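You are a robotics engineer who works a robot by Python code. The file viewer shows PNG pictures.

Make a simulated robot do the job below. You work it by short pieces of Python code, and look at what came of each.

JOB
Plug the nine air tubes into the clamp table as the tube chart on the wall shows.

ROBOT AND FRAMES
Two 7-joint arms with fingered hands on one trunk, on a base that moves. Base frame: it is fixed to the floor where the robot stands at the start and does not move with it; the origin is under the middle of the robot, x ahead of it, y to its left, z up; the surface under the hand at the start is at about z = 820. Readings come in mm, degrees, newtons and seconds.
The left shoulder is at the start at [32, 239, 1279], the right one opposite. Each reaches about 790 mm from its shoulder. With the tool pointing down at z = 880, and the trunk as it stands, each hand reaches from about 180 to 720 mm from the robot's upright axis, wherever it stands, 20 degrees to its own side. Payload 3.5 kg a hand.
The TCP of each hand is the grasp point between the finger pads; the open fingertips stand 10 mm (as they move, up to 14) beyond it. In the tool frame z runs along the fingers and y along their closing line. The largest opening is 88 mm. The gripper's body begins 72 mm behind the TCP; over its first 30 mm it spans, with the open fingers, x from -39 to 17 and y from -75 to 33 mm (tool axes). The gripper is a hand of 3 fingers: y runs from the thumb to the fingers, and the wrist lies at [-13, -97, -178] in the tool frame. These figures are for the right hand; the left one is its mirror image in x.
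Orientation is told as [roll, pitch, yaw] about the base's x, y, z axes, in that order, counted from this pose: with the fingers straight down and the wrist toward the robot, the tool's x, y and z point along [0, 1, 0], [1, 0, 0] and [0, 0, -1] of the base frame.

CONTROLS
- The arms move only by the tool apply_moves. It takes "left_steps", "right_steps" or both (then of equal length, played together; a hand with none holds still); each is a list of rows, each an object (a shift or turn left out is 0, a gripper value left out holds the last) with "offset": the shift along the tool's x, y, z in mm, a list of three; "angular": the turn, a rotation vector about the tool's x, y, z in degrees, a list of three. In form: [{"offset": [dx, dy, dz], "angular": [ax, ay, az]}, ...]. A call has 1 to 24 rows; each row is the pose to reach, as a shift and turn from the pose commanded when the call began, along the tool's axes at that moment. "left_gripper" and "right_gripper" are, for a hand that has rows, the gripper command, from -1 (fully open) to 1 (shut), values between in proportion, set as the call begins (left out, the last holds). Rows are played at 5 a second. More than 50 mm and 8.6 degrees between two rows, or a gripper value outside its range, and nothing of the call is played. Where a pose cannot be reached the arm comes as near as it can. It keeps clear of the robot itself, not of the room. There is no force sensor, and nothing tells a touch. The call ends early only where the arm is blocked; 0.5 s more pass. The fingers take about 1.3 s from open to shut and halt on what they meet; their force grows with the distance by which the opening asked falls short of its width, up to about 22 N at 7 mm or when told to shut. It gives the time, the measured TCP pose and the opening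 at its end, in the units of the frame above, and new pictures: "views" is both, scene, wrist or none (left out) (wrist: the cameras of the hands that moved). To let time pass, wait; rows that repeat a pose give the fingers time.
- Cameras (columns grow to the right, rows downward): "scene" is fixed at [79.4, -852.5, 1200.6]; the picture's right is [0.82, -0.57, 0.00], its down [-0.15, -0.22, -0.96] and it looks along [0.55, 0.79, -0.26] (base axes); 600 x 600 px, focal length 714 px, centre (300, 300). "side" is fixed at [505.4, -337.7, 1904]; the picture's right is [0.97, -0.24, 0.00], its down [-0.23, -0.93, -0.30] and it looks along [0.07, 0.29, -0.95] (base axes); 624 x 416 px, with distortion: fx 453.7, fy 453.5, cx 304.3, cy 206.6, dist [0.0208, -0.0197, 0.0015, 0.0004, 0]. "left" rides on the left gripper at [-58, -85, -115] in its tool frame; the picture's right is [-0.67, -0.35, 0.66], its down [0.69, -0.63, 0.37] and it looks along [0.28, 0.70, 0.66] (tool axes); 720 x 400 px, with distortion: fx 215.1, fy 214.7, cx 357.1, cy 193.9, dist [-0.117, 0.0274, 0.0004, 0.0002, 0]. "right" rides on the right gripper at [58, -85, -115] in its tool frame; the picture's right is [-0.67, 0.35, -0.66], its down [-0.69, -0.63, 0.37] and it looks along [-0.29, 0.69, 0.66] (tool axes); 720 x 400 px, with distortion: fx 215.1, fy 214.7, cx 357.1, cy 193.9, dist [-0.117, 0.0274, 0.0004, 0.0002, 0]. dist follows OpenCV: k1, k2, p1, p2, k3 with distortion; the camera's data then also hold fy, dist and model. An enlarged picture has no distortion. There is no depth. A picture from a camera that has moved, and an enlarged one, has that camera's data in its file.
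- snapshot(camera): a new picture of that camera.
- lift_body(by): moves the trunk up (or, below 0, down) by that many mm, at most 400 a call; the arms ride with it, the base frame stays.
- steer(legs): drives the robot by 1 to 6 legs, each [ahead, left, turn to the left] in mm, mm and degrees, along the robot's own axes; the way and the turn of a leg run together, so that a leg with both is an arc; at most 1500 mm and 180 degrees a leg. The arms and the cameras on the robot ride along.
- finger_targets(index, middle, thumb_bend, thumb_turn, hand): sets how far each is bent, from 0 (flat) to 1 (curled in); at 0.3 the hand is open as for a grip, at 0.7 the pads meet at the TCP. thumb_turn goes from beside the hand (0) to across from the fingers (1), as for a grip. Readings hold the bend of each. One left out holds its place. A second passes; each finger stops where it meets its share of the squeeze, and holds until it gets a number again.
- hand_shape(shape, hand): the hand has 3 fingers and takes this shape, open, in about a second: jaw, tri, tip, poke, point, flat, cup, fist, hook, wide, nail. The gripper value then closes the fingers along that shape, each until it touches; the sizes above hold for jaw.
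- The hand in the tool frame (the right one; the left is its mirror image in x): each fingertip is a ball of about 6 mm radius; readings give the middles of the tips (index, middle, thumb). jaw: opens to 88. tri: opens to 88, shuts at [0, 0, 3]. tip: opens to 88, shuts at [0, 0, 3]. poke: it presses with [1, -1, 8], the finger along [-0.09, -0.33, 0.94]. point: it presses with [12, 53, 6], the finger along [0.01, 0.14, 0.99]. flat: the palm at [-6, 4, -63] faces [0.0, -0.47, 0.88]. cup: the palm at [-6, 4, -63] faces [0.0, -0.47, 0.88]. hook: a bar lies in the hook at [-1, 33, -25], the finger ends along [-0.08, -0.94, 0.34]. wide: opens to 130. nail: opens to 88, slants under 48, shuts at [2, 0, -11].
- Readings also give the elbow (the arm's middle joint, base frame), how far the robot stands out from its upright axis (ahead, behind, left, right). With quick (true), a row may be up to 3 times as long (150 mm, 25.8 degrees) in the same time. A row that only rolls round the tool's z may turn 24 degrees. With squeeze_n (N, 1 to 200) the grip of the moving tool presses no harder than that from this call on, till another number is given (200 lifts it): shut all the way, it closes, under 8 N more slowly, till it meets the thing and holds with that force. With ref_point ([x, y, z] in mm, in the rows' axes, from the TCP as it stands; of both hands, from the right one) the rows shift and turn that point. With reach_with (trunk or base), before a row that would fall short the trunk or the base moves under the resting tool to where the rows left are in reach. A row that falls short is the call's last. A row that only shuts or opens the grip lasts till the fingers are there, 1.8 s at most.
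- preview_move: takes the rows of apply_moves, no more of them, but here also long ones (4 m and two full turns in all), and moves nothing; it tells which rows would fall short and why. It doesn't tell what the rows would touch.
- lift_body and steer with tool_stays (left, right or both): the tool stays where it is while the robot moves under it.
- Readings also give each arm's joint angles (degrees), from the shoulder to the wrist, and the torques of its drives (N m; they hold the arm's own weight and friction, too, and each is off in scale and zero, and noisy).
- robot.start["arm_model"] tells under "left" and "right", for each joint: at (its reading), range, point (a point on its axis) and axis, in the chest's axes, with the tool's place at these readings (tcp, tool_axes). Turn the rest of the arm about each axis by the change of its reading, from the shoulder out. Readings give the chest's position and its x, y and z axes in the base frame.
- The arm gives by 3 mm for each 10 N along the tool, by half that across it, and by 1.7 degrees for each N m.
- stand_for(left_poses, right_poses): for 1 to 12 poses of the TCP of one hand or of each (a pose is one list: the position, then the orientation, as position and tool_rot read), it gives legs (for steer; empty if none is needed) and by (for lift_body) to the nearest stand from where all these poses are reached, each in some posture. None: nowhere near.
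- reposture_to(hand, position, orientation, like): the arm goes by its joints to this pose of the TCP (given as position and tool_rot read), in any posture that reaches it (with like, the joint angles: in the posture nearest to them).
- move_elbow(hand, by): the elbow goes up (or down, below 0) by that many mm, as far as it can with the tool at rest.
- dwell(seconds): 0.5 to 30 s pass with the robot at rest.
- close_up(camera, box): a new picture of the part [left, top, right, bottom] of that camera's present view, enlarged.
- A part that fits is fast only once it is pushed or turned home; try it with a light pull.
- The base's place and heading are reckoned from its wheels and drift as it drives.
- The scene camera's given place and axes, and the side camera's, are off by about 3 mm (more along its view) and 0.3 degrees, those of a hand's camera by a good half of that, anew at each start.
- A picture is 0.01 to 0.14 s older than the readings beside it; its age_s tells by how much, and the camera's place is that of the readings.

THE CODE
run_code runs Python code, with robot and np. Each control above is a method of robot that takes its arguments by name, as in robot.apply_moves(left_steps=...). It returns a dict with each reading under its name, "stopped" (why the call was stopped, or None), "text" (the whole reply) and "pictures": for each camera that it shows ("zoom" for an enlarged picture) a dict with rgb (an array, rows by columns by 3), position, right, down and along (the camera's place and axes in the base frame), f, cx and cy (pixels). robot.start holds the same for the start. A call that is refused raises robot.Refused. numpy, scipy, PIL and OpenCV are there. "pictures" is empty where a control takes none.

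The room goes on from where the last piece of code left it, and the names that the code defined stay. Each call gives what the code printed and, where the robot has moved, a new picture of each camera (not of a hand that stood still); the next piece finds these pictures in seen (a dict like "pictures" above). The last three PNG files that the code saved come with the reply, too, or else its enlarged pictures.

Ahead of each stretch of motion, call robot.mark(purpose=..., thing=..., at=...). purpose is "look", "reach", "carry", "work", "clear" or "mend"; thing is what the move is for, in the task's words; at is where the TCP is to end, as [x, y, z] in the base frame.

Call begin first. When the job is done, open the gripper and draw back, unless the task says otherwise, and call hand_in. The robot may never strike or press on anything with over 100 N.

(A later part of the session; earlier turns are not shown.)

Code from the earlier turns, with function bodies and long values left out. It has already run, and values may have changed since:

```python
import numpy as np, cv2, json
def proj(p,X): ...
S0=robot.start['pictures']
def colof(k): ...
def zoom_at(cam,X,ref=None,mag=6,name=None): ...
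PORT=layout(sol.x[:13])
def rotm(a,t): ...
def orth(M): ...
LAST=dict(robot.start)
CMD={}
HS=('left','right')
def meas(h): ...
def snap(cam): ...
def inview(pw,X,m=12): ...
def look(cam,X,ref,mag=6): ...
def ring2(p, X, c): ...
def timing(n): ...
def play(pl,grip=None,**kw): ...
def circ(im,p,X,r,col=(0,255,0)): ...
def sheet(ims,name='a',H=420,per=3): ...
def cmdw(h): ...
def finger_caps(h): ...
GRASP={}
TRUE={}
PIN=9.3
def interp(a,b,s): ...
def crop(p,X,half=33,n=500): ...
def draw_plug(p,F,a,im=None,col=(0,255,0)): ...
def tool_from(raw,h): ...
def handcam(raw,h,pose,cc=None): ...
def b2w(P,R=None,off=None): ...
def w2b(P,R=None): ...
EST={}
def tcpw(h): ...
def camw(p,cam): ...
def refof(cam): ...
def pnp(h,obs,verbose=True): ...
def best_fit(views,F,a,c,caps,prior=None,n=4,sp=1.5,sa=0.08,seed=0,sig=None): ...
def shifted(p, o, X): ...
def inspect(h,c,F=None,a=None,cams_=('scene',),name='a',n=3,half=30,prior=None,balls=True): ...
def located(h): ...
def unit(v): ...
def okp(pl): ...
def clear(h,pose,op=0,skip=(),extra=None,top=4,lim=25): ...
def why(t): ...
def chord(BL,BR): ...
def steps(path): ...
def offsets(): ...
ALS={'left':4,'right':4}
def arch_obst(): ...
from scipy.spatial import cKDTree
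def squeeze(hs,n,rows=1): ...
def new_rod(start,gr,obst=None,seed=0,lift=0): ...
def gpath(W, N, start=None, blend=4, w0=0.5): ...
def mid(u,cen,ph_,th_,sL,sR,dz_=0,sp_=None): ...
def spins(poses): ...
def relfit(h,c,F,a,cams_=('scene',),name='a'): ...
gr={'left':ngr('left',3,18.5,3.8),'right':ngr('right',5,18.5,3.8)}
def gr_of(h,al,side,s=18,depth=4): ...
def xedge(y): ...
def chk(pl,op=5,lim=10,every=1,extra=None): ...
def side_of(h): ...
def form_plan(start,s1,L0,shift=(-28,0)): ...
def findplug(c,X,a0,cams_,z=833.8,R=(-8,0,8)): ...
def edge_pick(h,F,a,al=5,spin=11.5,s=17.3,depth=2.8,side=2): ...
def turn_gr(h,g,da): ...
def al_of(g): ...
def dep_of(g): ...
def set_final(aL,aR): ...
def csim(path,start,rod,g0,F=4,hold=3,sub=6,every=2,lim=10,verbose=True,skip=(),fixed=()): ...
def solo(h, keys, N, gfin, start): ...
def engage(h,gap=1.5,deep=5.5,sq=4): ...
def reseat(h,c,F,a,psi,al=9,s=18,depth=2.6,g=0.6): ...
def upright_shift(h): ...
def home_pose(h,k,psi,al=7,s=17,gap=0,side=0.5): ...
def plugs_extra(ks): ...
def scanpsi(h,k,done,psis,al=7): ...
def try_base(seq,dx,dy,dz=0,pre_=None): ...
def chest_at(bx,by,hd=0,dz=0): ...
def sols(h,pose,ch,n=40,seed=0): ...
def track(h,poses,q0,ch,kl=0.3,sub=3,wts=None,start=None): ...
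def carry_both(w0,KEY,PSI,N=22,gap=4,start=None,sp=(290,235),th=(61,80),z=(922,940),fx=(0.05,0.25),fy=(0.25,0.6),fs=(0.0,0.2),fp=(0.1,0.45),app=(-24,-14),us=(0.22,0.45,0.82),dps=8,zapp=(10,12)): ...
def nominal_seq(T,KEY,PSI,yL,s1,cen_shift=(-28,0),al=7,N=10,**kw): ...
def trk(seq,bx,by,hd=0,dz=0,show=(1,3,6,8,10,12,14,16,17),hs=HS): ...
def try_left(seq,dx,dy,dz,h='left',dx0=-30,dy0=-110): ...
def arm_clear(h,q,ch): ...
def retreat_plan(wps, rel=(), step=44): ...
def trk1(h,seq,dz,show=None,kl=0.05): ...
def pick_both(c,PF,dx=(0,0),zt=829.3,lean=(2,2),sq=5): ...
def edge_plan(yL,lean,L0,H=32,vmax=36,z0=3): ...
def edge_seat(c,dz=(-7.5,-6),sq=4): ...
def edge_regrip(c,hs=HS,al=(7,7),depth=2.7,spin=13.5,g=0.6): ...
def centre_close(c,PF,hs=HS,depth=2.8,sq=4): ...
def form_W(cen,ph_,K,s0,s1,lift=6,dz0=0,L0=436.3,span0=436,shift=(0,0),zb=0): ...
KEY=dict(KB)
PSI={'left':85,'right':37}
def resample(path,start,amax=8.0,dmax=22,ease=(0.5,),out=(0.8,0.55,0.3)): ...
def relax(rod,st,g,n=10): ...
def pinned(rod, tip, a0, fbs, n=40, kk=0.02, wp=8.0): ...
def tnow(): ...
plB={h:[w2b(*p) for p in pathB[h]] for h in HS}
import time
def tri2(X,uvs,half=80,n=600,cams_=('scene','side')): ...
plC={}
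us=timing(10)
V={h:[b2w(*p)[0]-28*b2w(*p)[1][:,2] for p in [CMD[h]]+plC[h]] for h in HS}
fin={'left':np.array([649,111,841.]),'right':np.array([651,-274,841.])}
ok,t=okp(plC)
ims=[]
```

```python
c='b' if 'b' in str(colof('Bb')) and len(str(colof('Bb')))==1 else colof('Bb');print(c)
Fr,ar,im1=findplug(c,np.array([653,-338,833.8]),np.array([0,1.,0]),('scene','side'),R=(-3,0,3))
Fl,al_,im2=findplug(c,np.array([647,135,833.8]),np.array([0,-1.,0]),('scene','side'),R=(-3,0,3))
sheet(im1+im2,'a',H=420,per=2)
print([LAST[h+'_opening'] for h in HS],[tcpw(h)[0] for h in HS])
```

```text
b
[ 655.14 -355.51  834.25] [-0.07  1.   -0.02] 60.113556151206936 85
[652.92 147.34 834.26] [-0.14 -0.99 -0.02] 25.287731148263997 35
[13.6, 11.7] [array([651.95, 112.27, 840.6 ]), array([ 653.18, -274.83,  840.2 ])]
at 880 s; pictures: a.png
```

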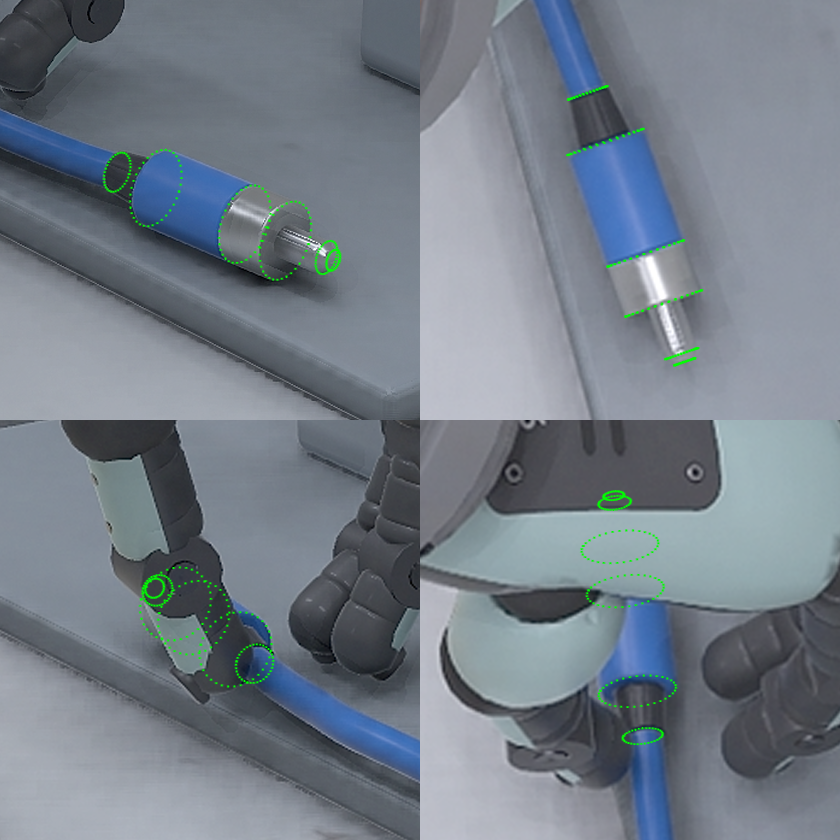

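```python
t0=time.time();r=robot.close_up(camera='scene',box=[200,200,300,300]);print(time.time()-t0,r.keys(),r['pictures']['zoom'].keys())
```

```text
1.340743064880371 dict_keys(['stopped', 'text', '6.00 times; it has an f, cx and cy of its own', 'pictures']) dict_keys(['position', 'right', 'down', 'along', 'f', 'cx', 'cy', 'age_s', 'rgb'])
at 880 s; pictures: 6011_zoom.png
```

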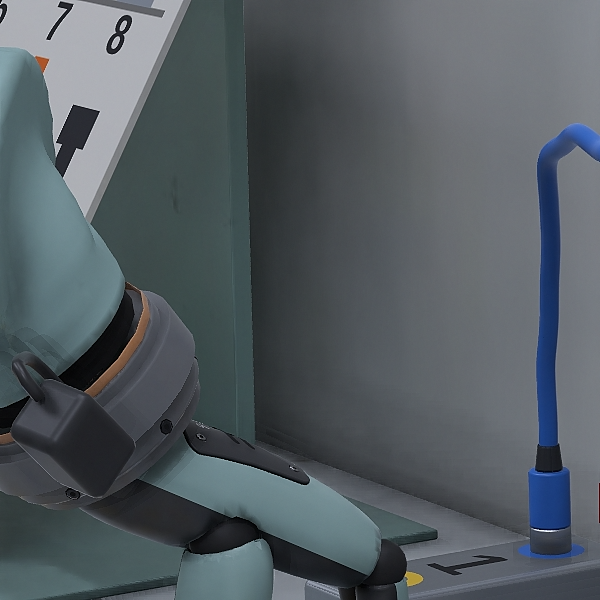

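```python
RAW={h:snap(h) for h in HS}
def qpics(h,X,cams_=('scene',),mag=5):
    raws={h:zoom_at(h,X,handcam(RAW[h],h,b2w(*meas(h))),mag)}
    for cam in cams_: raws[cam]=zoom_at(cam,X,handcam(RAW[cam],cam,b2w(*meas(cam))) if cam in HS else camw(S0[cam],cam),6)
    return raws
def qfit(h,c,raws,keys=(),name='a',n=2,half=30,F=None,a=None,sg0=None):
    raw=raws[h];Pc,Rc=tool_from(raw,h);Pm,Rm=meas(h);EST[h]=b2w(0.5*(Pc+Pm),orth(Rc+Rm)) if np.linalg.norm(Pc-Pm)<4 else b2w(Pm,Rm)
    p=camw(raw,h);obs=[]
    for k in keys:
        if not inview(p,PORT[k],5): continue
        o=ring2(p,PORT[k],colof(k))
        if o is not None and o[1]>=28: obs.append((k,{a_:b for a_,b in raw.items() if a_!='rgb'},proj(p,o[0])))
    (P,R),fix=pnp(h,obs,verbose=False)
    if F is None: Ft,at=GRASP[h];F,a=P+R@Ft,R@at
    names=list(raws);V=[fix(raw)]+[camw(raws[k],k) for k in names[1:]];sig=[sg0 or (0.3 if obs else 0.7)]+[0.8 if k in HS else 0.2 for k in names[1:]]
    Pm,Rm=tcpw(h);caps=[(P+R@Rm.T@(A-Pm),P+R@Rm.T@(B-Pm),r) for A,B,r in finger_caps(h)]
    sc_,F,a,nn,inf=best_fit(V,F,a,c,caps,n=n,sig=sig)
    V2=[shifted(p,o,F+17*a) for p,o in zip(V,inf['off'])];P=P+V2[0]['position']-V[0]['position'];TRUE[h]=(P,R)
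    Ft,at=R.T@(F-P),R.T@a;GRASP[h]=gr[h]=(Ft,at);ALS[h]=al_of(GRASP[h]);s0=-Ft[0]/at[0];sd=np.sqrt(np.diag(inf['cov']))[:5]
    tip=F-PIN*a-PORT[KEY[h]]
    print('  %s score %.0f/%d rings %d'%(h,sc_,nn,len(obs)),dict(zip(names,[sum(1 for m_ in inf['meas'] if m_[0]==vi) for vi in range(len(V))])),'off',inf['off'].ravel().round(1),'sd',sd.round(2))
    print('    s %.1f'%s0,'yz',(Ft+at*s0)[1:].round(1),'alpha %.1f side %.1f'%(ALS[h],side_of(h)),'| tip',tip.round(2),'tilt',np.degrees(a[:2]).round(1),'open',LAST[h+'_opening'],'t',LAST['time_s'])
    QV[name]=(V2,F,a,P,R,np.array(LAST[h+'_fingertips']),half)
    return dict(F=F,a=a,tip=tip,score=sc_,nn=nn,sd=sd,s=s0,depth=dep_of(GRASP[h]),al=ALS[h])
QV={}
def qshow():
    for name,(V2,F,a,P,R,tips,half) in QV.items():
        ims=[]
        for p in V2:
            q=crop(p,F+10*a,half,500);im=draw_plug(q,F,a)
            for t in P+tips@R.T: circ(im,q,t,5.6,(255,0,255))
            ims.append(im)
        sheet(ims,name,H=500)
    QV.clear()
def quick(h,c,cams_=('scene',),name='a',keys=None,mag=5,**kw):
    P,R=b2w(*meas(h));Ft,at=GRASP[h];F=P+R@Ft;a=R@at;near=np.linalg.norm(F-PORT[KEY[h]])<30
    return qfit(h,c,qpics(h,F+a*(8 if near else 17),cams_,mag),keys=(keys or [KEY[h]]) if near else (),name=name,**kw)
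# nominal start at the edge
g_nom={h:gr_of(h,6.5,1,17.3,3.2) for h in HS};gr.update(g_nom)
En={'left':edge_pick('left',np.array([647.5,147.3,833.9]),np.array([0,-1.,0]),al=6.5,spin=13.5,depth=3.2,side=1),'right':edge_pick('right',np.array([646,-355.5,833.9]),np.array([0,1.,0]),al=6.5,spin=13.5,depth=3.2,side=1)}
print(spins(En))
p1n,w0n=form_plan(En,-20,L0=436,shift=(-30,0));p1n={h:p1n[h][1:] for h in HS};print(np.round(w0n,1))
OB=arch_obst()
rod0=new_rod(En,g_nom,obst=OB)
g1,rod1,o1=csim(p1n,En,rod0,g_nom,hold=5,every=3)
```

```text
([np.float64(13.5), np.float64(13.5)], np.float64(-0.19766174866105624), np.float64(434.8025873888057))
[   1.   617.4   80.9  870.2  616.1 -289.1  870.2   47.    47.   -20.   -20. ]
 3 L al -8.1 tw -0.0 sd +1.2 a= 4.5 | R al -8.1 tw -0.0 sd -1.3 a= 4.5 | mid [ 638. -104.  859.] gap 75 [] []
 6 L al -7.5 tw -0.1 sd -0.2 a= 2.2 | R al -7.5 tw +0.0 sd +0.2 a= 2.2 | mid [ 618. -104.  896.] gap 85 [] []
 9 L al -0.0 tw -0.1 sd +0.4 a= 1.6 | R al -0.0 tw -0.1 sd -0.5 a= 1.6 | mid [ 612. -105.  936.] gap 86 [] []
12 L al +0.5 tw -0.1 sd +0.8 a= 2.0 | R al +0.5 tw -0.1 sd -0.9 a= 2.0 | mid [ 612. -104.  970.] gap 86 [] []
15 L al +0.4 tw -0.0 sd +0.7 a= 2.2 | R al +0.4 tw -0.0 sd -0.8 a= 2.3 | mid [ 612. -104.  971.] gap 86 [] []
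16 L al +0.4 tw -0.0 sd +0.7 a= 2.3 | R al +0.4 tw -0.0 sd -0.8 a= 2.3 | mid [ 613. -104.  971.] gap 86 [] []
at 880 s; pictures: none, as the robot has not moved
```

```python
def carry_wait(w0,first,BW,thW,spW,N=24,gap=4,start=None,sp=(305,240),th=(64,80),z=(922,938),fx=(0.05,0.25),fy=(0.25,0.6),fs=(0.0,0.13),fp=(0.1,0.45),app=-16,us=(0.2,0.42,0.84),dps=8,zapp=12,lean=0):
    oth='left' if first=='right' else 'right';B={first:PORT[KEY[first]]+[0,0,PIN+gap+34],oth:np.array(BW,float)};cE,phE,spE=chord(B['left'],B['right'])
    S={first:PSI[first]+(phE if first=='right' else -phE),oth:spW};T={first:90,oth:thW}
    wE=[1,*B['left'],*B['right'],T['left'],T['right'],S['left'],S['right']];c0,ph0,_=chord(np.array(w0[1:4]),np.array(w0[4:7]))
    Sf=lambda u:(w0[9]+u*(wE[9]-w0[9]),w0[10]+u*(wE[10]-w0[10]));C=lambda fx_,fy_,z_:[c0[0]+(cE[0]-c0[0])*fx_,c0[1]+(cE[1]-c0[1])*fy_,z_]
    W=[[0]+list(w0[1:])]+[mid(us[i],C(fx[i],fy[i],z[i]),ph0+(phE-ph0)*fp[i],th[i],*Sf(fs[i]),0,max(sp[i],spE+(20,0)[i])) for i in (0,1)]
    io=7 if oth=='left' else 8
    for w in W[1:]: w[io]=min(w[io],thW+2)
    w3=list(wE);w3[0]=us[2];jf=4 if first=='right' else 1;jo=5-jf;w3[jf]+=app;w3[jf+2]+=zapp;w3[jo]-=4;w3[jo+2]+=zapp*0.5;w3[15-io]=88;w3[9]-=dps;w3[10]-=dps
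    return gpath(W+[w3,wE],N,start=start),wE
st1={h:p1n[h][-1] for h in HS};gnow=dict(g1)
def trial(BW,thW,spW,aL=3,aR=3,hold=20,wait=0,verbose=False,**kw):
    set_final(aL,aR);pc,wE=carry_wait(w0n,'right',BW,thW,spW,N=40,start=st1,**kw);pc=resample(pc,st1)
    g2,rod2,o2=csim(pc,st1,rod1,gnow,hold=hold,sub=3,every=4,verbose=verbose);n=len(pc['left']);e={h:pc[h][-1] for h in HS}
    tx='%s th%d sp%d (R sp %.0f, span %.0f) rows %d | arrive aL %.1f aR %.1f mom %.1f %.1f | +%ds aL %.1f aR %.1f mom %.1f %.1f mid %s'%(BW,thW,spW,wE[10],chord(np.array(wE[1:4]),np.array(wE[4:7]))[2],n,al_of(o2[n-1]['g']['left']),al_of(o2[n-1]['g']['right']),o2[n-1]['al']['left'],o2[n-1]['al']['right'],hold/5,al_of(g2['left']),al_of(g2['right']),o2[-1]['al']['left'],o2[-1]['al']['right'],rod2.P[12].round())
    if wait:
        g3,rod3,o3=csim({h:[e[h]] for h in HS},e,rod2,g2,hold=wait*5,sub=1,verbose=False,fixed=('right',));tx+=' | wait aL %.1f'%al_of(g3['left'])
    T=cKDTree(OB);print(tx,'gap %.0f'%min(T.query(o['P'])[0].min()-6 for o in o2));return pc,g2,rod2
t0=time.time()
for BW,thW,spW in [((650,-10,915),70,45),((650,-10,915),70,30),((660,-60,915),85,45),((660,-60,915),75,45),((640,20,900),55,45)]:
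    trial(BW,thW,spW,wait=20)
print(time.time()-t0)
```

```text
(650, -10, 915) th70 sp45 (R sp 73, span 267) rows 18 | arrive aL 3.7 aR 2.5 mom -1.3 -0.6 | +4s aL 2.8 aR 1.9 mom -1.1 -0.8 mid [ 741. -121. 1065.] | wait aL -6.5 gap 36
(650, -10, 915) th70 sp30 (R sp 73, span 267) rows 17 | arrive aL 3.5 aR 2.5 mom -1.5 -0.6 | +4s aL 2.3 aR 1.8 mom -1.1 -0.9 mid [ 744. -120. 1065.] | wait aL -6.6 gap 34
(660, -60, 915) th85 sp45 (R sp 78, span 221) rows 19 | arrive aL 4.4 aR 4.5 mom -0.8 0.3 | +4s aL 5.4 aR 7.9 mom -0.3 0.6 mid [ 726. -153. 1078.] | wait aL 19.5 gap 49
(660, -60, 915) th75 sp45 (R sp 78, span 221) rows 19 | arrive aL 6.5 aR 5.7 mom 0.6 1.0 | +4s aL 11.5 aR 11.6 mom 0.8 1.5 mid [ 715. -167. 1077.] | wait aL 60.4 gap 49
(640, 20, 900) th55 sp45 (R sp 71, span 297) rows 17 | arrive aL 4.8 aR 0.8 mom -0.9 -1.3 | +4s aL 4.8 aR -2.9 mom -1.1 -1.7 mid [ 742. -100. 1045.] | wait aL 1.4 gap 24
3.759273052215576
at 880 s; pictures: none, as the robot has not moved
```

```python
for BW,thW,spW in [((650,-10,915),66,45),((650,-10,915),64,40),((645,0,910),62,40),((650,-20,915),70,42),((655,-25,915),72,45)]:
    pc,g2,rod2=trial(BW,thW,spW,wait=20)
pc,g2,rod2=trial((650,-10,915),66,45,verbose=True,hold=20)
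e={h:pc[h][-1] for h in HS}
G0=dict(GRASP);A0=dict(ALS);GRASP['left']=g2['left'];ALS['left']=al_of(g2['left'])
hv=PORT['Bb']+[0,0,PIN+4+34]
ps=solo('left',[(0.6,hv+[-26,3,10],(-0.0,-0.1,1),83),(1,hv,(0,0,1),85)],9,turn_gr('left',g2['left'],2),e['left'])
GRASP.update(G0);ALS.update(A0)
g3,rod3,o3=csim({'left':ps,'right':[e['right']]*len(ps)},e,rod2,g2,hold=25,sub=3,every=4,fixed=('right',))
seq={h:[En[h]]+p1n[h][2::3]+[p1n[h][-1]]+pc[h][1::2]+[pc[h][-1]] for h in HS};seq['left']+=ps[1::3]+[ps[-1],(ps[-1][0]-[0,0,24],ps[-1][1])]
for h in HS: print(h,len(seq[h]),why(okp({h:[w2b(*p) for p in seq[h]]})[1]))
```

```text
(650, -10, 915) th66 sp45 (R sp 73, span 267) rows 18 | arrive aL 4.8 aR 3.1 mom -0.7 -0.3 | +4s aL 5.7 aR 3.6 mom -0.7 -0.4 mid [ 735. -127. 1065.] | wait aL 13.2 gap 38
(650, -10, 915) th64 sp40 (R sp 73, span 267) rows 17 | arrive aL 5.2 aR 3.4 mom -0.5 -0.2 | +4s aL 6.6 aR 4.2 mom -0.5 -0.3 mid [ 734. -128. 1065.] | wait aL 17.4 gap 38
(645, 0, 910) th62 sp40 (R sp 72, span 278) rows 17 | arrive aL 4.7 aR 2.4 mom -0.8 -0.7 | +4s aL 5.1 aR 1.4 mom -0.8 -0.9 mid [ 738. -116. 1059.] | wait aL 7.5 gap 34
(650, -20, 915) th70 sp42 (R sp 74, span 258) rows 18 | arrive aL 4.6 aR 3.4 mom -0.9 -0.2 | +4s aL 5.1 aR 4.4 mom -0.7 -0.3 mid [ 734. -131. 1068.] | wait aL 9.7 gap 42
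(655, -25, 915) th72 sp45 (R sp 74, span 251) rows 18 | arrive aL 4.8 aR 3.8 mom -0.7 -0.0 | +4s aL 5.9 aR 5.5 mom -0.5 -0.1 mid [ 732. -135. 1070.] | wait aL 16.7 gap 41
 4 L al +1.3 tw +0.0 sd +0.6 a= 2.6 | R al +0.2 tw +0.1 sd -0.3 a= 2.6 | mid [ 626. -109. 1064.] gap 86 [] []
 8 L al +1.3 tw +0.6 sd +0.2 a= 3.4 | R al -0.3 tw +1.5 sd -0.8 a= 2.6 | mid [ 664. -117. 1086.] gap 85 [] []
12 L al +1.2 tw +0.7 sd -0.6 a= 4.2 | R al +0.0 tw +2.7 sd -1.5 a= 2.8 | mid [ 700. -119. 1083.] gap 64 [] []
16 L al -0.3 tw +0.4 sd -0.3 a= 4.8 | R al -0.1 tw +2.7 sd -3.0 a= 3.1 | mid [ 731. -120. 1074.] gap 43 [] []
20 L al -0.6 tw -0.6 sd -0.2 a= 4.9 | R al -0.4 tw +1.3 sd -2.6 a= 3.2 | mid [ 736. -126. 1065.] gap 38 [] []
24 L al -0.6 tw -0.9 sd -0.2 a= 5.1 | R al -0.4 tw +1.0 sd -2.6 a= 3.3 | mid [ 736. -126. 1065.] gap 39 [] []
28 L al -0.6 tw -0.9 sd -0.2 a= 5.3 | R al -0.5 tw +0.9 sd -2.6 a= 3.4 | mid [ 736. -126. 1065.] gap 39 [] []
32 L al -0.7 tw -1.0 sd -0.2 a= 5.4 | R al -0.5 tw +0.9 sd -2.6 a= 3.5 | mid [ 736. -126. 1065.] gap 39 [] []
36 L al -0.7 tw -1.0 sd -0.1 a= 5.6 | R al -0.5 tw +0.8 sd -2.7 a= 3.6 | mid [ 735. -126. 1065.] gap 39 [] []
38 L al -0.7 tw -1.0 sd -0.1 a= 5.7 | R al -0.4 tw +0.8 sd -2.7 a= 3.6 | mid [ 735. -127. 1065.] gap 40 [] []
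(650, -10, 915) th66 sp45 (R sp 73, span 267) rows 18 | arrive aL 4.8 aR 3.1 mom -0.7 -0.3 | +4s aL 5.7 aR 3.6 mom -0.7 -0.4 mid [ 735. -127. 1065.] gap 38
 4 L al -0.2 tw -0.4 sd +0.3 a= 6.1 | mid [ 753. -137. 1085.] gap 17 []
 8 L al+13.2 tw -0.4 sd +1.4 a= 9.0 | mid [ 744. -139. 1081.] gap -1 [(8.7, 'middle', 'plug Ab')]
12 L al +6.4 tw -0.3 sd +0.3 a=13.3 | mid [ 732. -139. 1077.] gap 1 [(6.7, 'middle', 'plug Ab')]
16 L al +3.7 tw -0.6 sd +1.0 a=16.5 | mid [ 734. -139. 1077.] gap 2 [(6.7, 'middle', 'plug Ab')]
20 L al +1.4 tw -0.7 sd +1.2 a=18.9 | mid [ 736. -139. 1077.] gap 2 [(6.7, 'middle', 'plug Ab')]
24 L al +0.1 tw -0.8 sd +1.5 a=20.7 | mid [ 737. -139. 1077.] gap 3 [(6.7, 'middle', 'plug Ab')]
28 L al -0.4 tw -0.9 sd +1.7 a=22.3 | mid [ 736. -139. 1077.] gap 4 [(6.7, 'middle', 'plug Ab')]
32 L al -0.4 tw -1.1 sd +1.9 a=24.0 | mid [ 733. -140. 1076.] gap 6 [(6.7, 'middle', 'plug Ab')]
34 L al -0.5 tw -1.1 sd +1.9 a=24.9 | mid [ 731. -140. 1076.] gap 8 [(6.7, 'middle', 'plug Ab')]
left 20 ok
right 15 ok
at 880 s; pictures: scene, side
```

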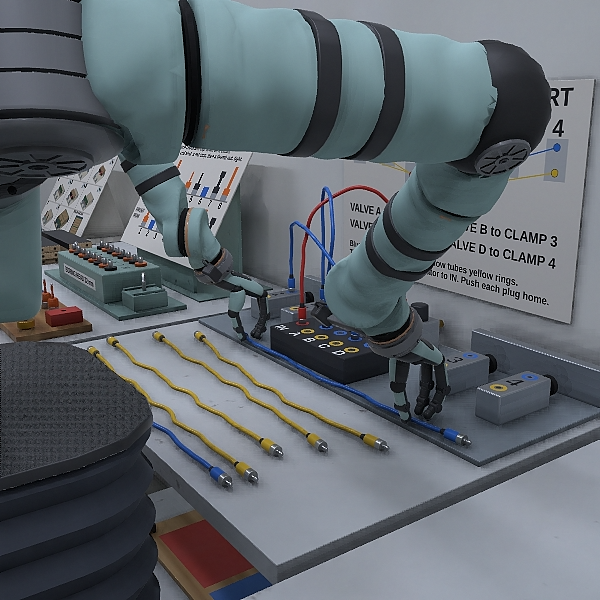

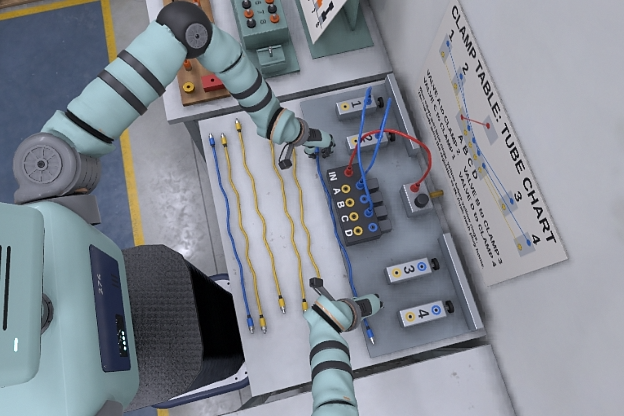

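```python
PF={'left':(Fl,unit(al_*[1,1,0])),'right':(Fr,unit(ar*[1,1,0]))}
for h in HS: located(h)
o=offsets();print(o['left'][0],o['right'][0])
TG={};rows={}
for h,inn,dep,alv in (('left',5.5,3.9,6),('right',5.5,3.4,6.5)):
    F,a=PF[h];G=F+17.3*a;a2=unit(a*[0.4,1,0]);G2=np.array([xedge(G[1])+inn,G[1],833.9]);TG[h]=edge_pick(h,G2-17.3*a2,a2,al=alv,spin=12.5,depth=dep,side=1)
    print(h,G.round(1),TG[h][0].round(1),[ (op,clear(h,TG[h],op=op,top=3,lim=4)) for op in (0,6,10)])
```

```text
[-0.47 -1.26  0.94] [0.77 1.56 0.33]
left [650.5 130.2 834.3] [648.4 129.7 837.8] [(0, [(0.4, 'index', 'plate'), (1.8, 'middle', 'plate'), (2.0, 'thumb', 'plate')]), (6, [(1.7, 'index', 'plate'), (3.1, 'middle', 'plate'), (3.5, 'thumb', 'table')]), (10, [(2.5, 'index', 'plate'), (2.6, 'thumb', 'table'), (4.0, 'middle', 'plate')])]
right [ 653.9 -338.3  834.2] [ 646.8 -337.7  837.3] [(0, [(-0.2, 'index', 'plate'), (1.4, 'middle', 'plate'), (2.9, 'thumb', 'plate')]), (6, [(1.1, 'index', 'plate'), (2.7, 'middle', 'plate'), (3.0, 'thumb', 'table')]), (10, [(2.0, 'index', 'plate'), (2.1, 'thumb', 'table'), (3.6, 'middle', 'plate')])]
at 880 s; pictures: 6029_zoom.png, 6030_zoom.png, 6031_zoom.png
```

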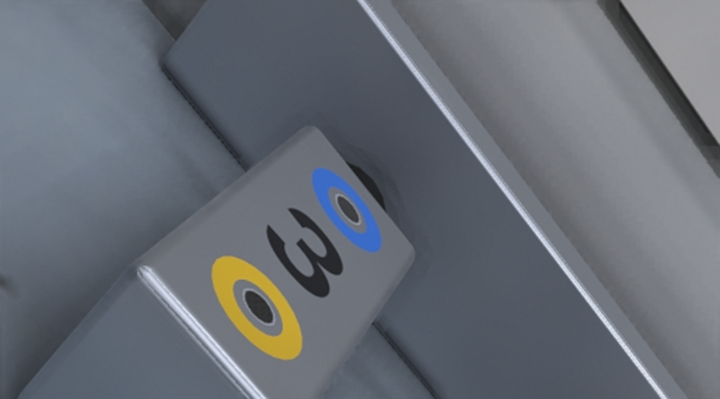

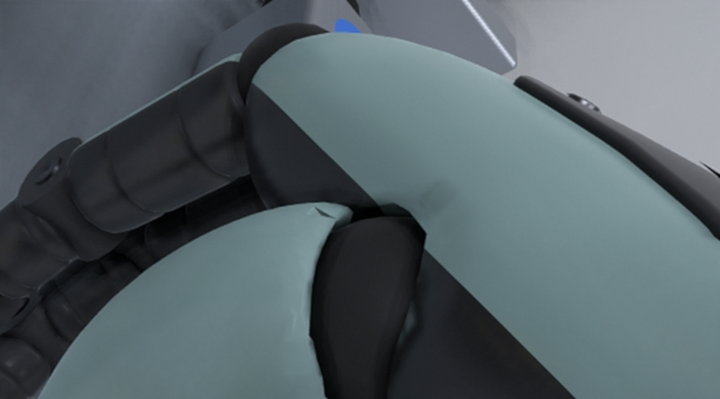

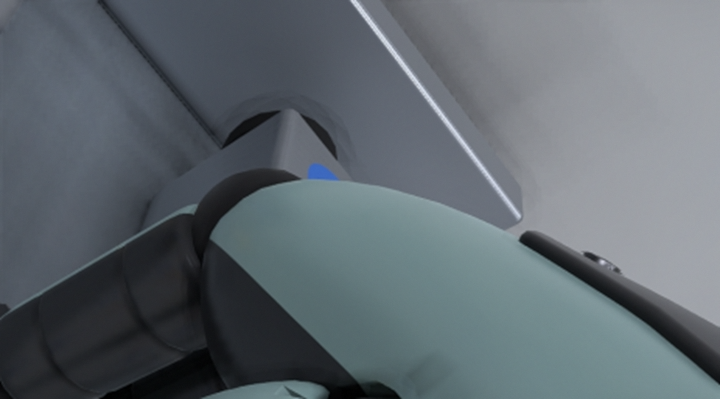

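```python
for h,inn,dep,alv in (('left',6.0,3.9,6),('right',7.0,3.4,6.5)):
    F,a=PF[h];G=F+17.3*a;a2=unit(a*[0.4,1,0]);G2=np.array([xedge(G[1])+inn,G[1],833.9]);TG[h]=edge_pick(h,G2-17.3*a2,a2,al=alv,spin=12.5,depth=dep,side=1)
    ox=np.r_[np.clip(o[h][0][:2],-2,2)*0.8,np.clip(o[h][0][2],-1,1)*0.8];T_=(TG[h][0]+ox,TG[h][1]);c0=cmdw(h)
    rows[h]=[]
    for uy,ur,uz in ((0.06,0.1,-0.3),(0.35,0.4,-0.3),(0.7,0.7,0.1),(0.93,0.93,0.7),(1,1,1)):
        P=c0[0]+(T_[0]-c0[0])*[ur,uy,uz];rows[h].append(w2b(P,interp(c0,T_,ur)[1]))
ok,t=okp(rows);print(why(t));chk(rows,op=7,lim=4)
if ok:
    robot.mark(purpose='reach',thing='the two plugs of the blue tube for B-3',at=[float(v) for v in TG['right'][0]])
    play(rows,grip={'left':0.47,'right':0.37})
    for h,nm in zip(HS,'ab'): F,a,d=relfit(h,c,*PF[h],name=nm);PF[h]=(F,a);print('    F',F,'edge',round(F[0]+17*a[0]-xedge(F[1]),1),LAST[h+'_opening'])
```

```text
ok
  left [(0, (2.5, 'middle', 'plate')), (1, (3.8, 'index', 'plate')), (2, (3.8, 'index', 'plate')), (3, (3.1, 'index', 'plate')), (4, (2.6, 'index', 'plate'))]
  right [(0, (2.8, 'middle', 'plate')), (2, (3.7, 'index', 'plate')), (3, (2.4, 'index', 'plate')), (4, (1.6, 'index', 'plate'))]
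  left score 68/82 s17.5 in tool [ 0.5 -0.6  4.6] a [-0.99 -0.08 -0.11] tcp [649.54 128.98 838.36]
    F [652.61 147.22 834.09] edge 6.9 23.0
  right score 70/84 s17.5 in tool [0.6 4.7 4.9] a [ 1.   -0.04 -0.08] tcp [ 647.69 -338.    837.73]
    F [ 654.74 -355.18  834.68] edge 12.1 26.6
at 881 s; pictures: scene, right, left, side, a.png, b.png
```

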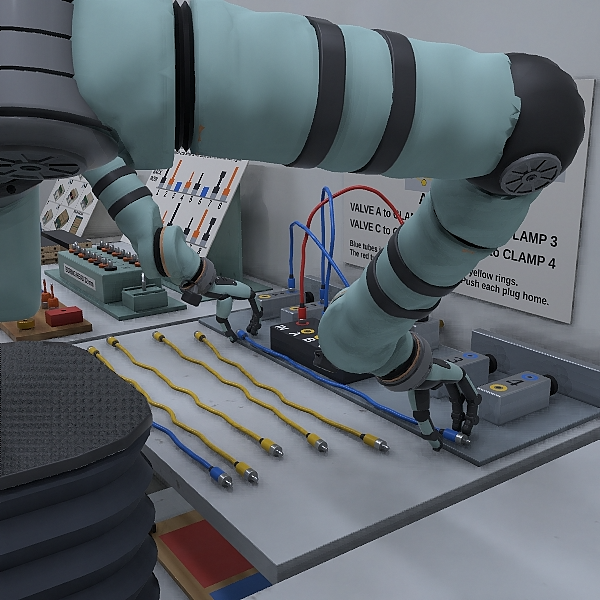

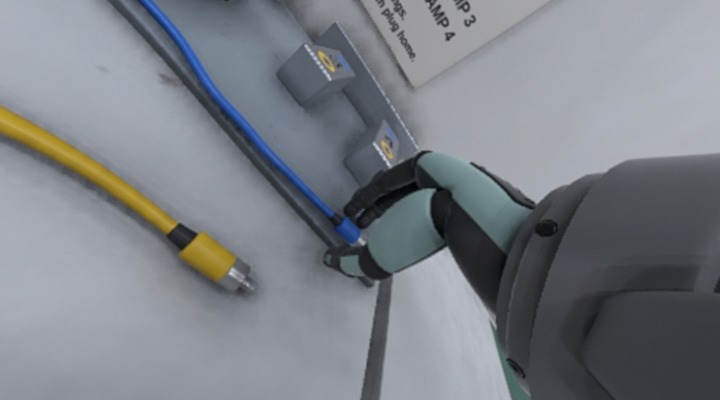

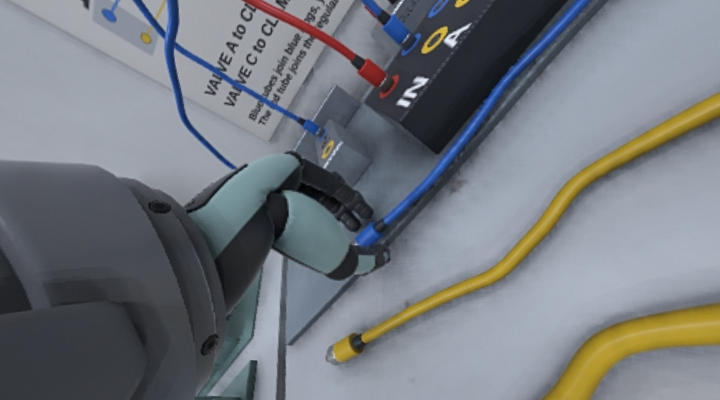

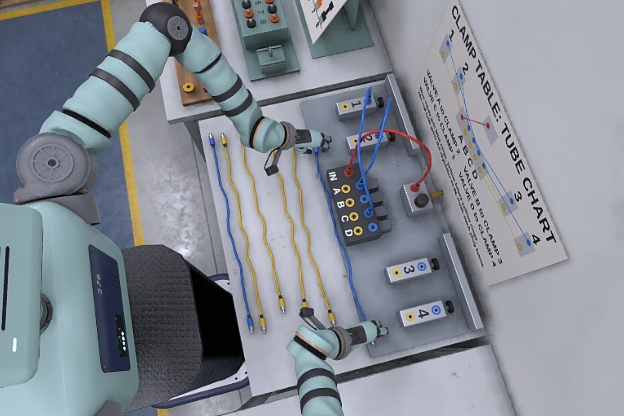

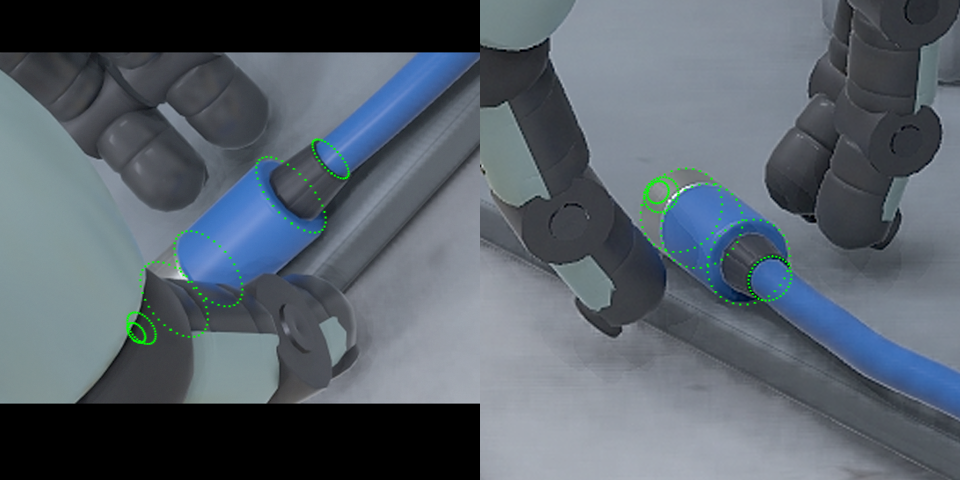

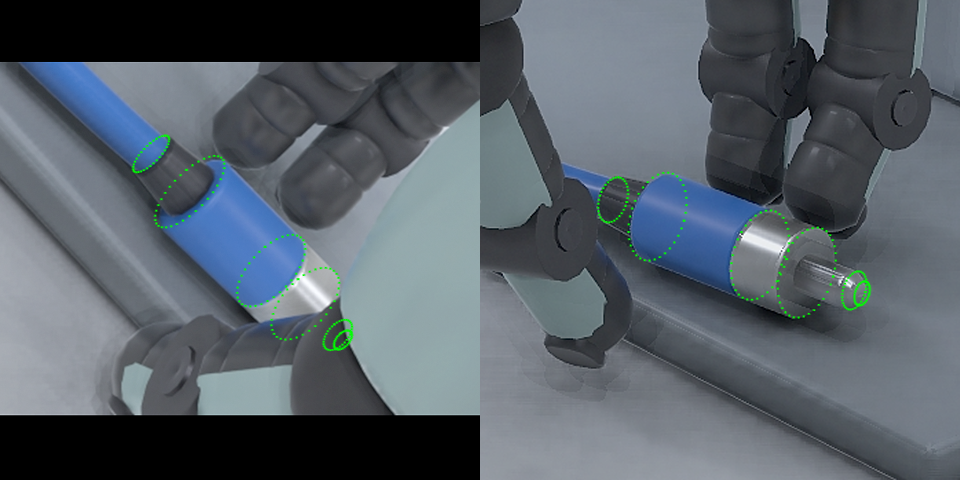

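```python
play({h:[w2b(cmdw(h)[0]-[0,0,dz],cmdw(h)[1])] for h,dz in zip(HS,(0.7,0.3))})
squeeze(HS,4)
for h,nm in zip(HS,'ab'):
    F,a=PF[h];P,R=TRUE[h];d=R.T@(F+17.3*a-P);PF[h]=inspect(h,c,F-[(d[1]+0.5),0,0],a,name=nm)
```

```text
squeeze 4 left open 6.1 tips [[-6.5, 9.2, 3.7], [9.8, 10.2, 2.6], [-0.4, -12.1, 2.8]] pos [647.7, 131.0, 837.9] [('left_bend', [0.66, 0.66, 0.67, 1.0])] time_s: 883.2
 squeeze 4 right open 7.0 tips [[5.0, 8.9, 3.8], [-9.3, 9.8, 3.5], [0.2, -13.1, 2.0]] pos [647.1, -337.9, 837.7] [('right_bend', [0.66, 0.66, 0.65, 1.0])] time_s: 883.2
  pnp left 4 d [-0.04 -2.13 -0.89  0.01  0.02 -0.02] rms 0.3
  left score 51/62 {'left': 28, 'scene': 34} off [ 0.05  0.05  0.05 -0.06] sd [0.32 0.3  0.25 0.16 0.13]
    F [651.06 147.14 834.35] a [-0.12 -0.99 -0.02] | s at TCP 18.1 yz [-1.25  2.36] alpha 5.7 side -2.4
  pnp right 2 d [-0.72  0.04 -0.08  0.01 -0.    0.  ] rms 0.26
  right score 48/52 {'right': 28, 'scene': 24} off [ 0.03 -0.09  0.01  0.01] sd [0.45 0.45 0.33 0.4  0.31]
    F [ 648.1  -355.76  834.92] a [-0.06  1.   -0.05] | s at TCP 17.5 yz [-1.42  2.85] alpha 3.9 side -1.7
at 883 s; pictures: scene, right, left, side, a.png, b.png
```

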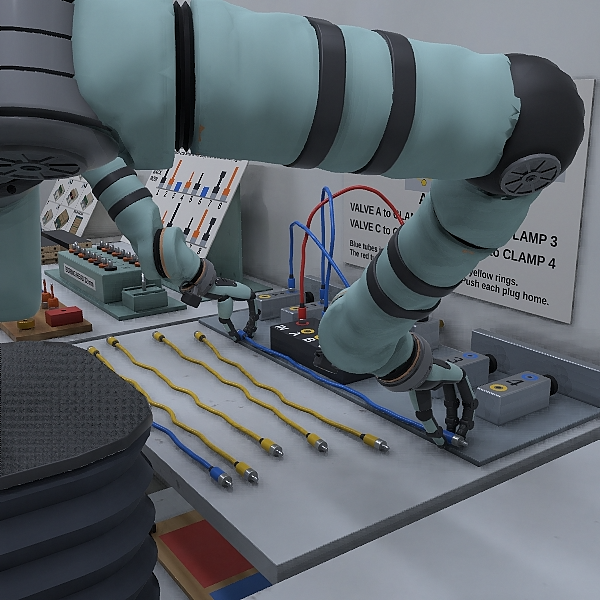

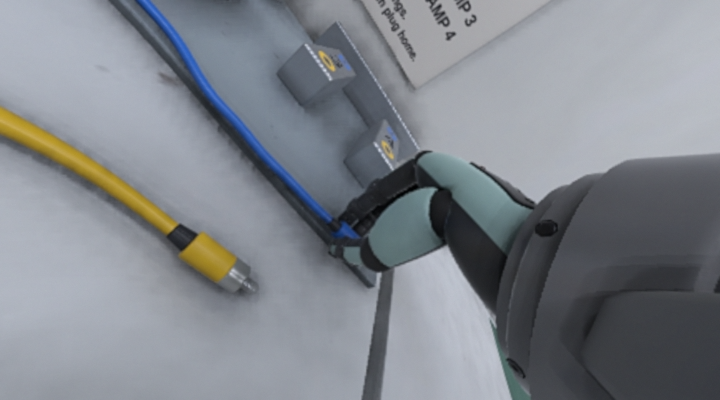

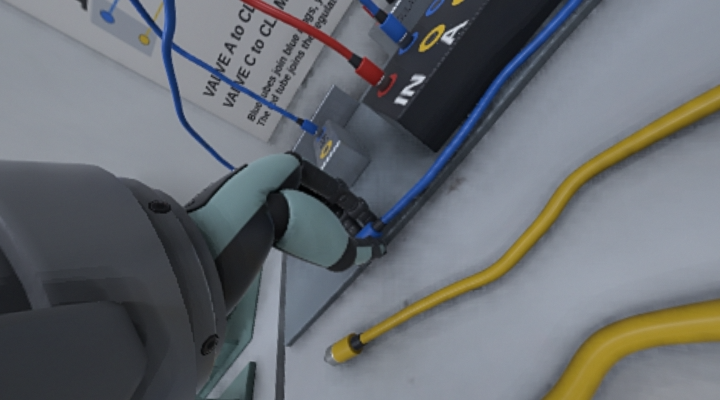

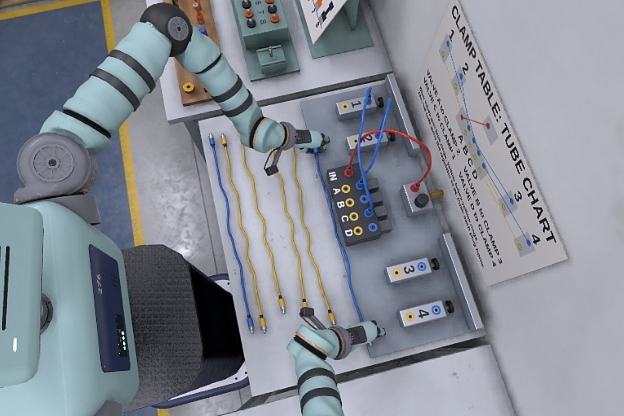

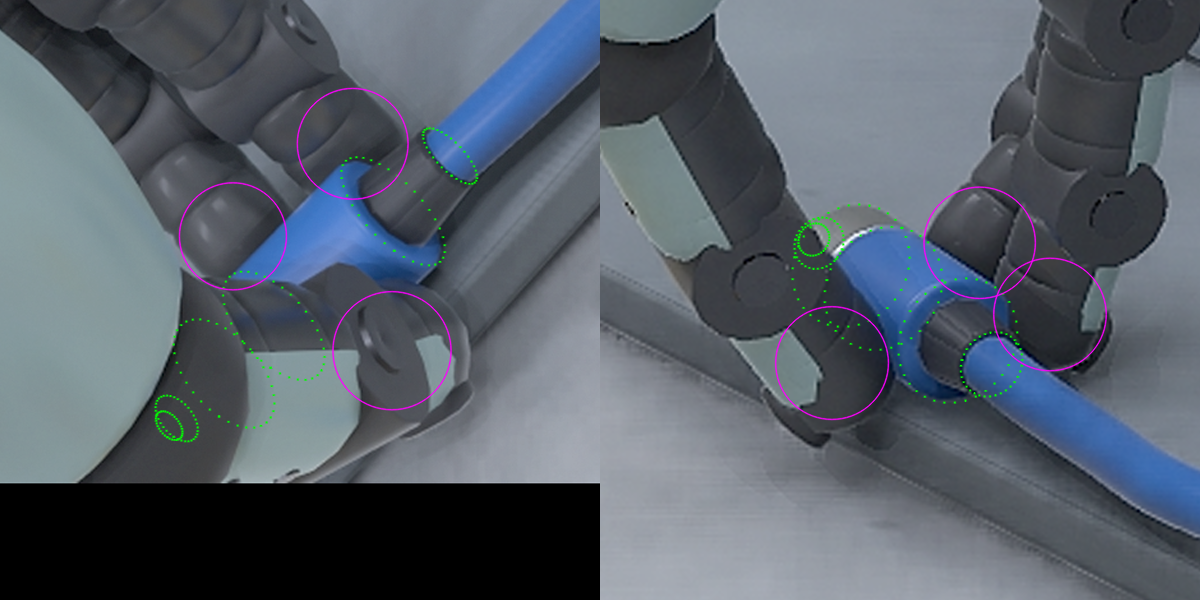

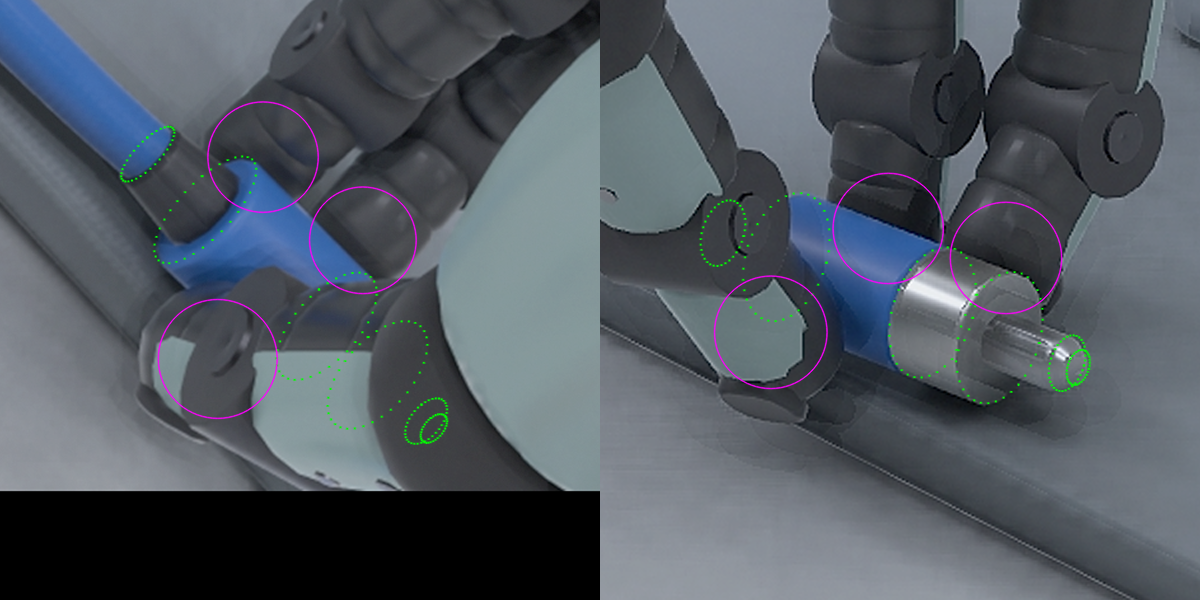

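```python
for al in (-1,2,5,8):
    print(al,[(psi,clear('right',home_pose('right','3b',psi,al=al,s=17.5),op=2,top=2,lim=12)) for psi in (37,45,52)])
seq={h:[En[h]]+p1n[h][2::3]+[p1n[h][-1]]+pc[h][1::2] for h in HS}
for psi in (42,47,52,57):
    print(psi,why(okp({'right':[w2b(*p) for p in seq['right'][:-2]+[home_pose('right','3b',psi,al=3,gap=13),home_pose('right','3b',psi,al=3,gap=-12)]]})[1]))
```

```text
-1 [(37, [(-1.6, 'wrist', 'plate'), (0.5, 'wrist', 'table')]), (45, [(0.5, 'wrist', 'table'), (1.7, 'wrist', 'plate')]), (52, [(0.5, 'wrist', 'table'), (1.9, 'middle', 'clamp3')])]
2 [(37, [(2.4, 'middle', 'clamp3'), (3.4, 'palm', 'clamp4')]), (45, [(2.4, 'middle', 'clamp3'), (5.6, 'thumb', 'clamp3')]), (52, [(2.4, 'middle', 'clamp3'), (5.6, 'thumb', 'clamp3')])]
5 [(37, [(2.9, 'middle', 'clamp3'), (5.5, 'palm', 'clamp4')]), (45, [(2.9, 'middle', 'clamp3'), (7.7, 'thumb', 'clamp3')]), (52, [(2.9, 'middle', 'clamp3'), (7.7, 'thumb', 'clamp3')])]
8 [(37, [(3.1, 'middle', 'clamp3'), (8.2, 'palm', 'clamp4')]), (45, [(3.1, 'middle', 'clamp3'), (9.9, 'thumb', 'clamp3')]), (52, [(3.1, 'middle', 'clamp3'), (9.9, 'thumb', 'clamp3')])]
42 ok
47 ok
52 ok
57 ok
at 883 s; pictures: scene, side
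```

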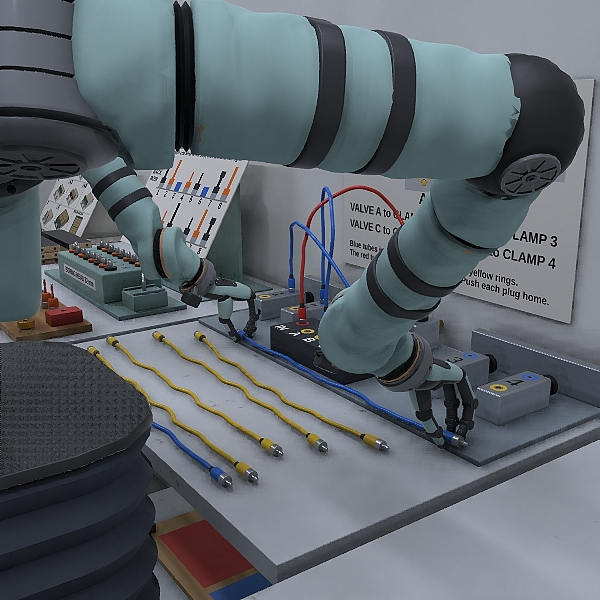

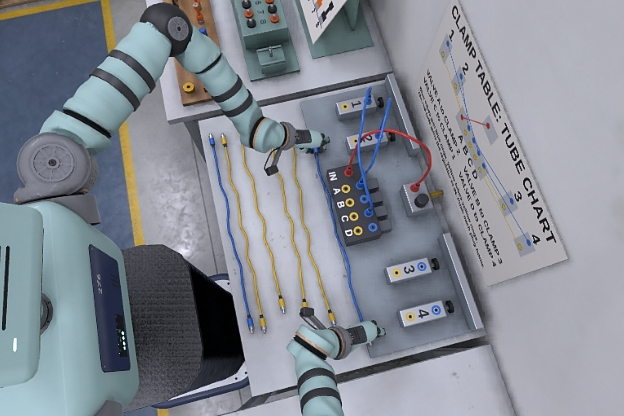

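```python
h='right';P,R=cmdw(h);G=P+R@np.array([0,-1.4,2.9]);R2=R@rotm([0,1,0],np.radians(-4.5))
g_test=(R2.T@(R@GRASP[h][1]));print(np.degrees(np.arcsin(-g_test[2])))
if np.degrees(np.arcsin(-g_test[2]))<4: R2=R@rotm([0,1,0],np.radians(4.5))
T_=(G-R2@np.array([0,-1.4,2.9]),R2);print(clear(h,(T_[0]-offsets()[h][0],R2),op=1,top=3,lim=5))
robot.mark(purpose='work',thing='seat the right plug in the fingers',at=[float(v) for v in T_[0]])
play({h:[w2b(P,R),w2b(*interp((P,R),T_,0.6)),w2b(*T_)]},grip={h:0.64})
F,a,d=relfit(h,c,*PF[h],name='a');PF[h]=(F,a);print(F,a)
```

```text
8.439879062124493
[(-0.5, 'index', 'plate'), (2.1, 'middle', 'plate'), (2.7, 'thumb', 'plate')]
  right score 51/54 s17.5 in tool [-0.2 -1.7  2.5] a [ 0.99 -0.03 -0.11] tcp [ 648.43 -337.41  837.14]
[ 648.29 -355.53  835.88] [-0.05  0.99 -0.09]
at 885 s; pictures: scene, right, side, a.png
```

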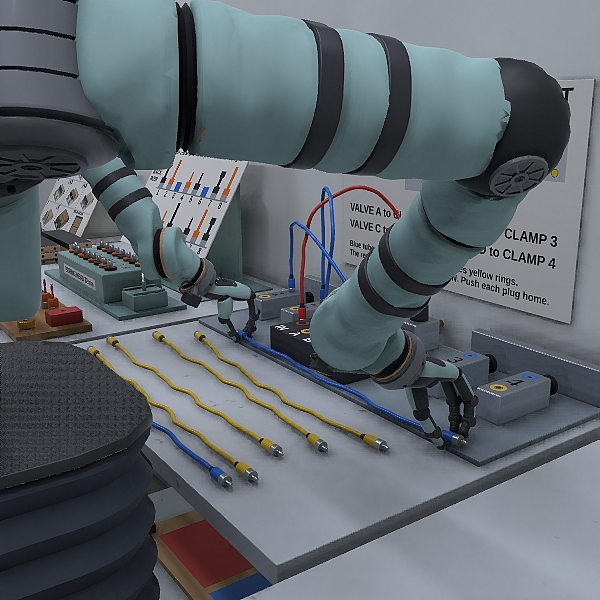

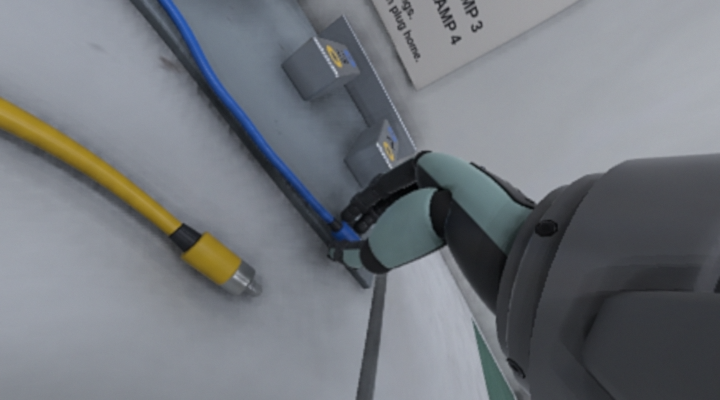

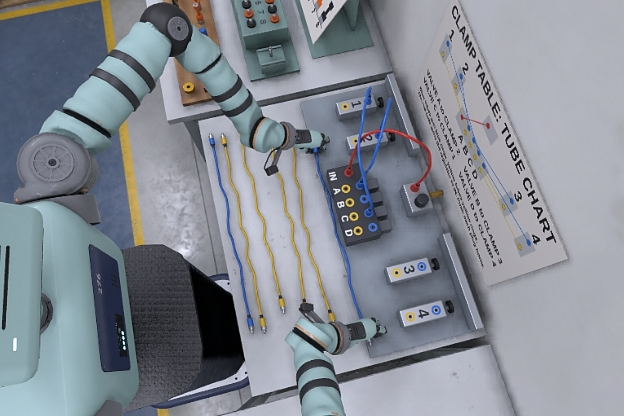

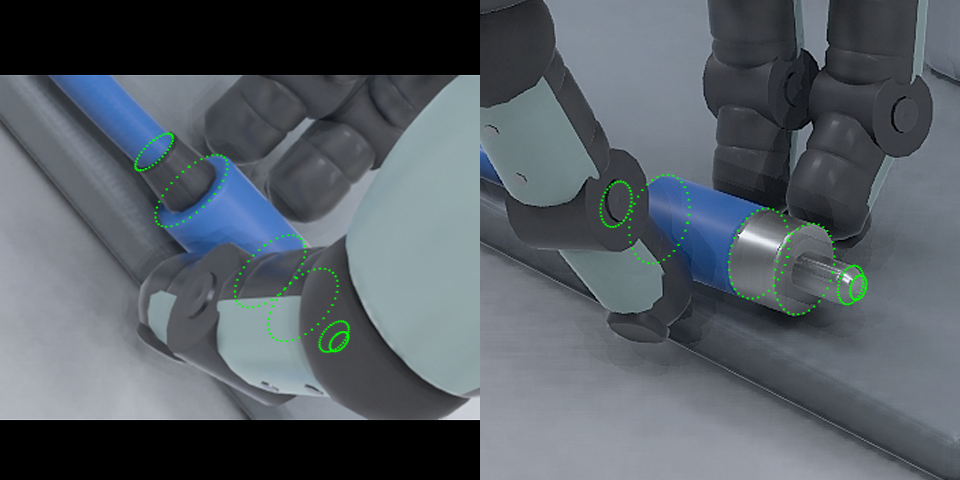

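```python
play({h:[w2b(cmdw(h)[0]+[0,0,0.9],cmdw(h)[1])]})
squeeze((h,),4)
PF['right']=inspect('right',c,*PF['right'],name='b');PF['left']=inspect('left',c,name='a')
```

```text
squeeze 4 right open 7.9 tips [[5.5, 10.1, 4.0], [-8.7, 11.6, 2.8], [0.6, -11.6, 2.6]] pos [646.9, -336.5, 838.7] [('right_bend', [0.66, 0.66, 0.66, 1.0])] time_s: 886.4
  pnp right 2 d [-0.33 -1.54 -0.64  0.02  0.01 -0.02] rms 0.24
  right score 48/52 {'right': 29, 'scene': 23} off [ 0.15 -0.17 -0.    0.02] sd [0.44 0.46 0.32 0.42 0.31]
    F [ 649.3  -355.37  835.76] a [-0.05  1.   -0.08] | s at TCP 16.8 yz [-0.06  3.1 ] alpha 6.5 side -1.0
  pnp left 4 d [-0.19 -2.14 -0.76  0.01  0.01 -0.02] rms 0.13
  left score 55/62 {'left': 28, 'scene': 34} off [ 0.05  0.06  0.06 -0.07] sd [0.32 0.3  0.25 0.16 0.13]
    F [650.33 147.21 834.2 ] a [-0.11 -0.99  0.  ] | s at TCP 18.2 yz [-1.87  2.11] alpha 6.8 side -1.7
at 886 s; pictures: scene, right, side, b.png, a.png
```

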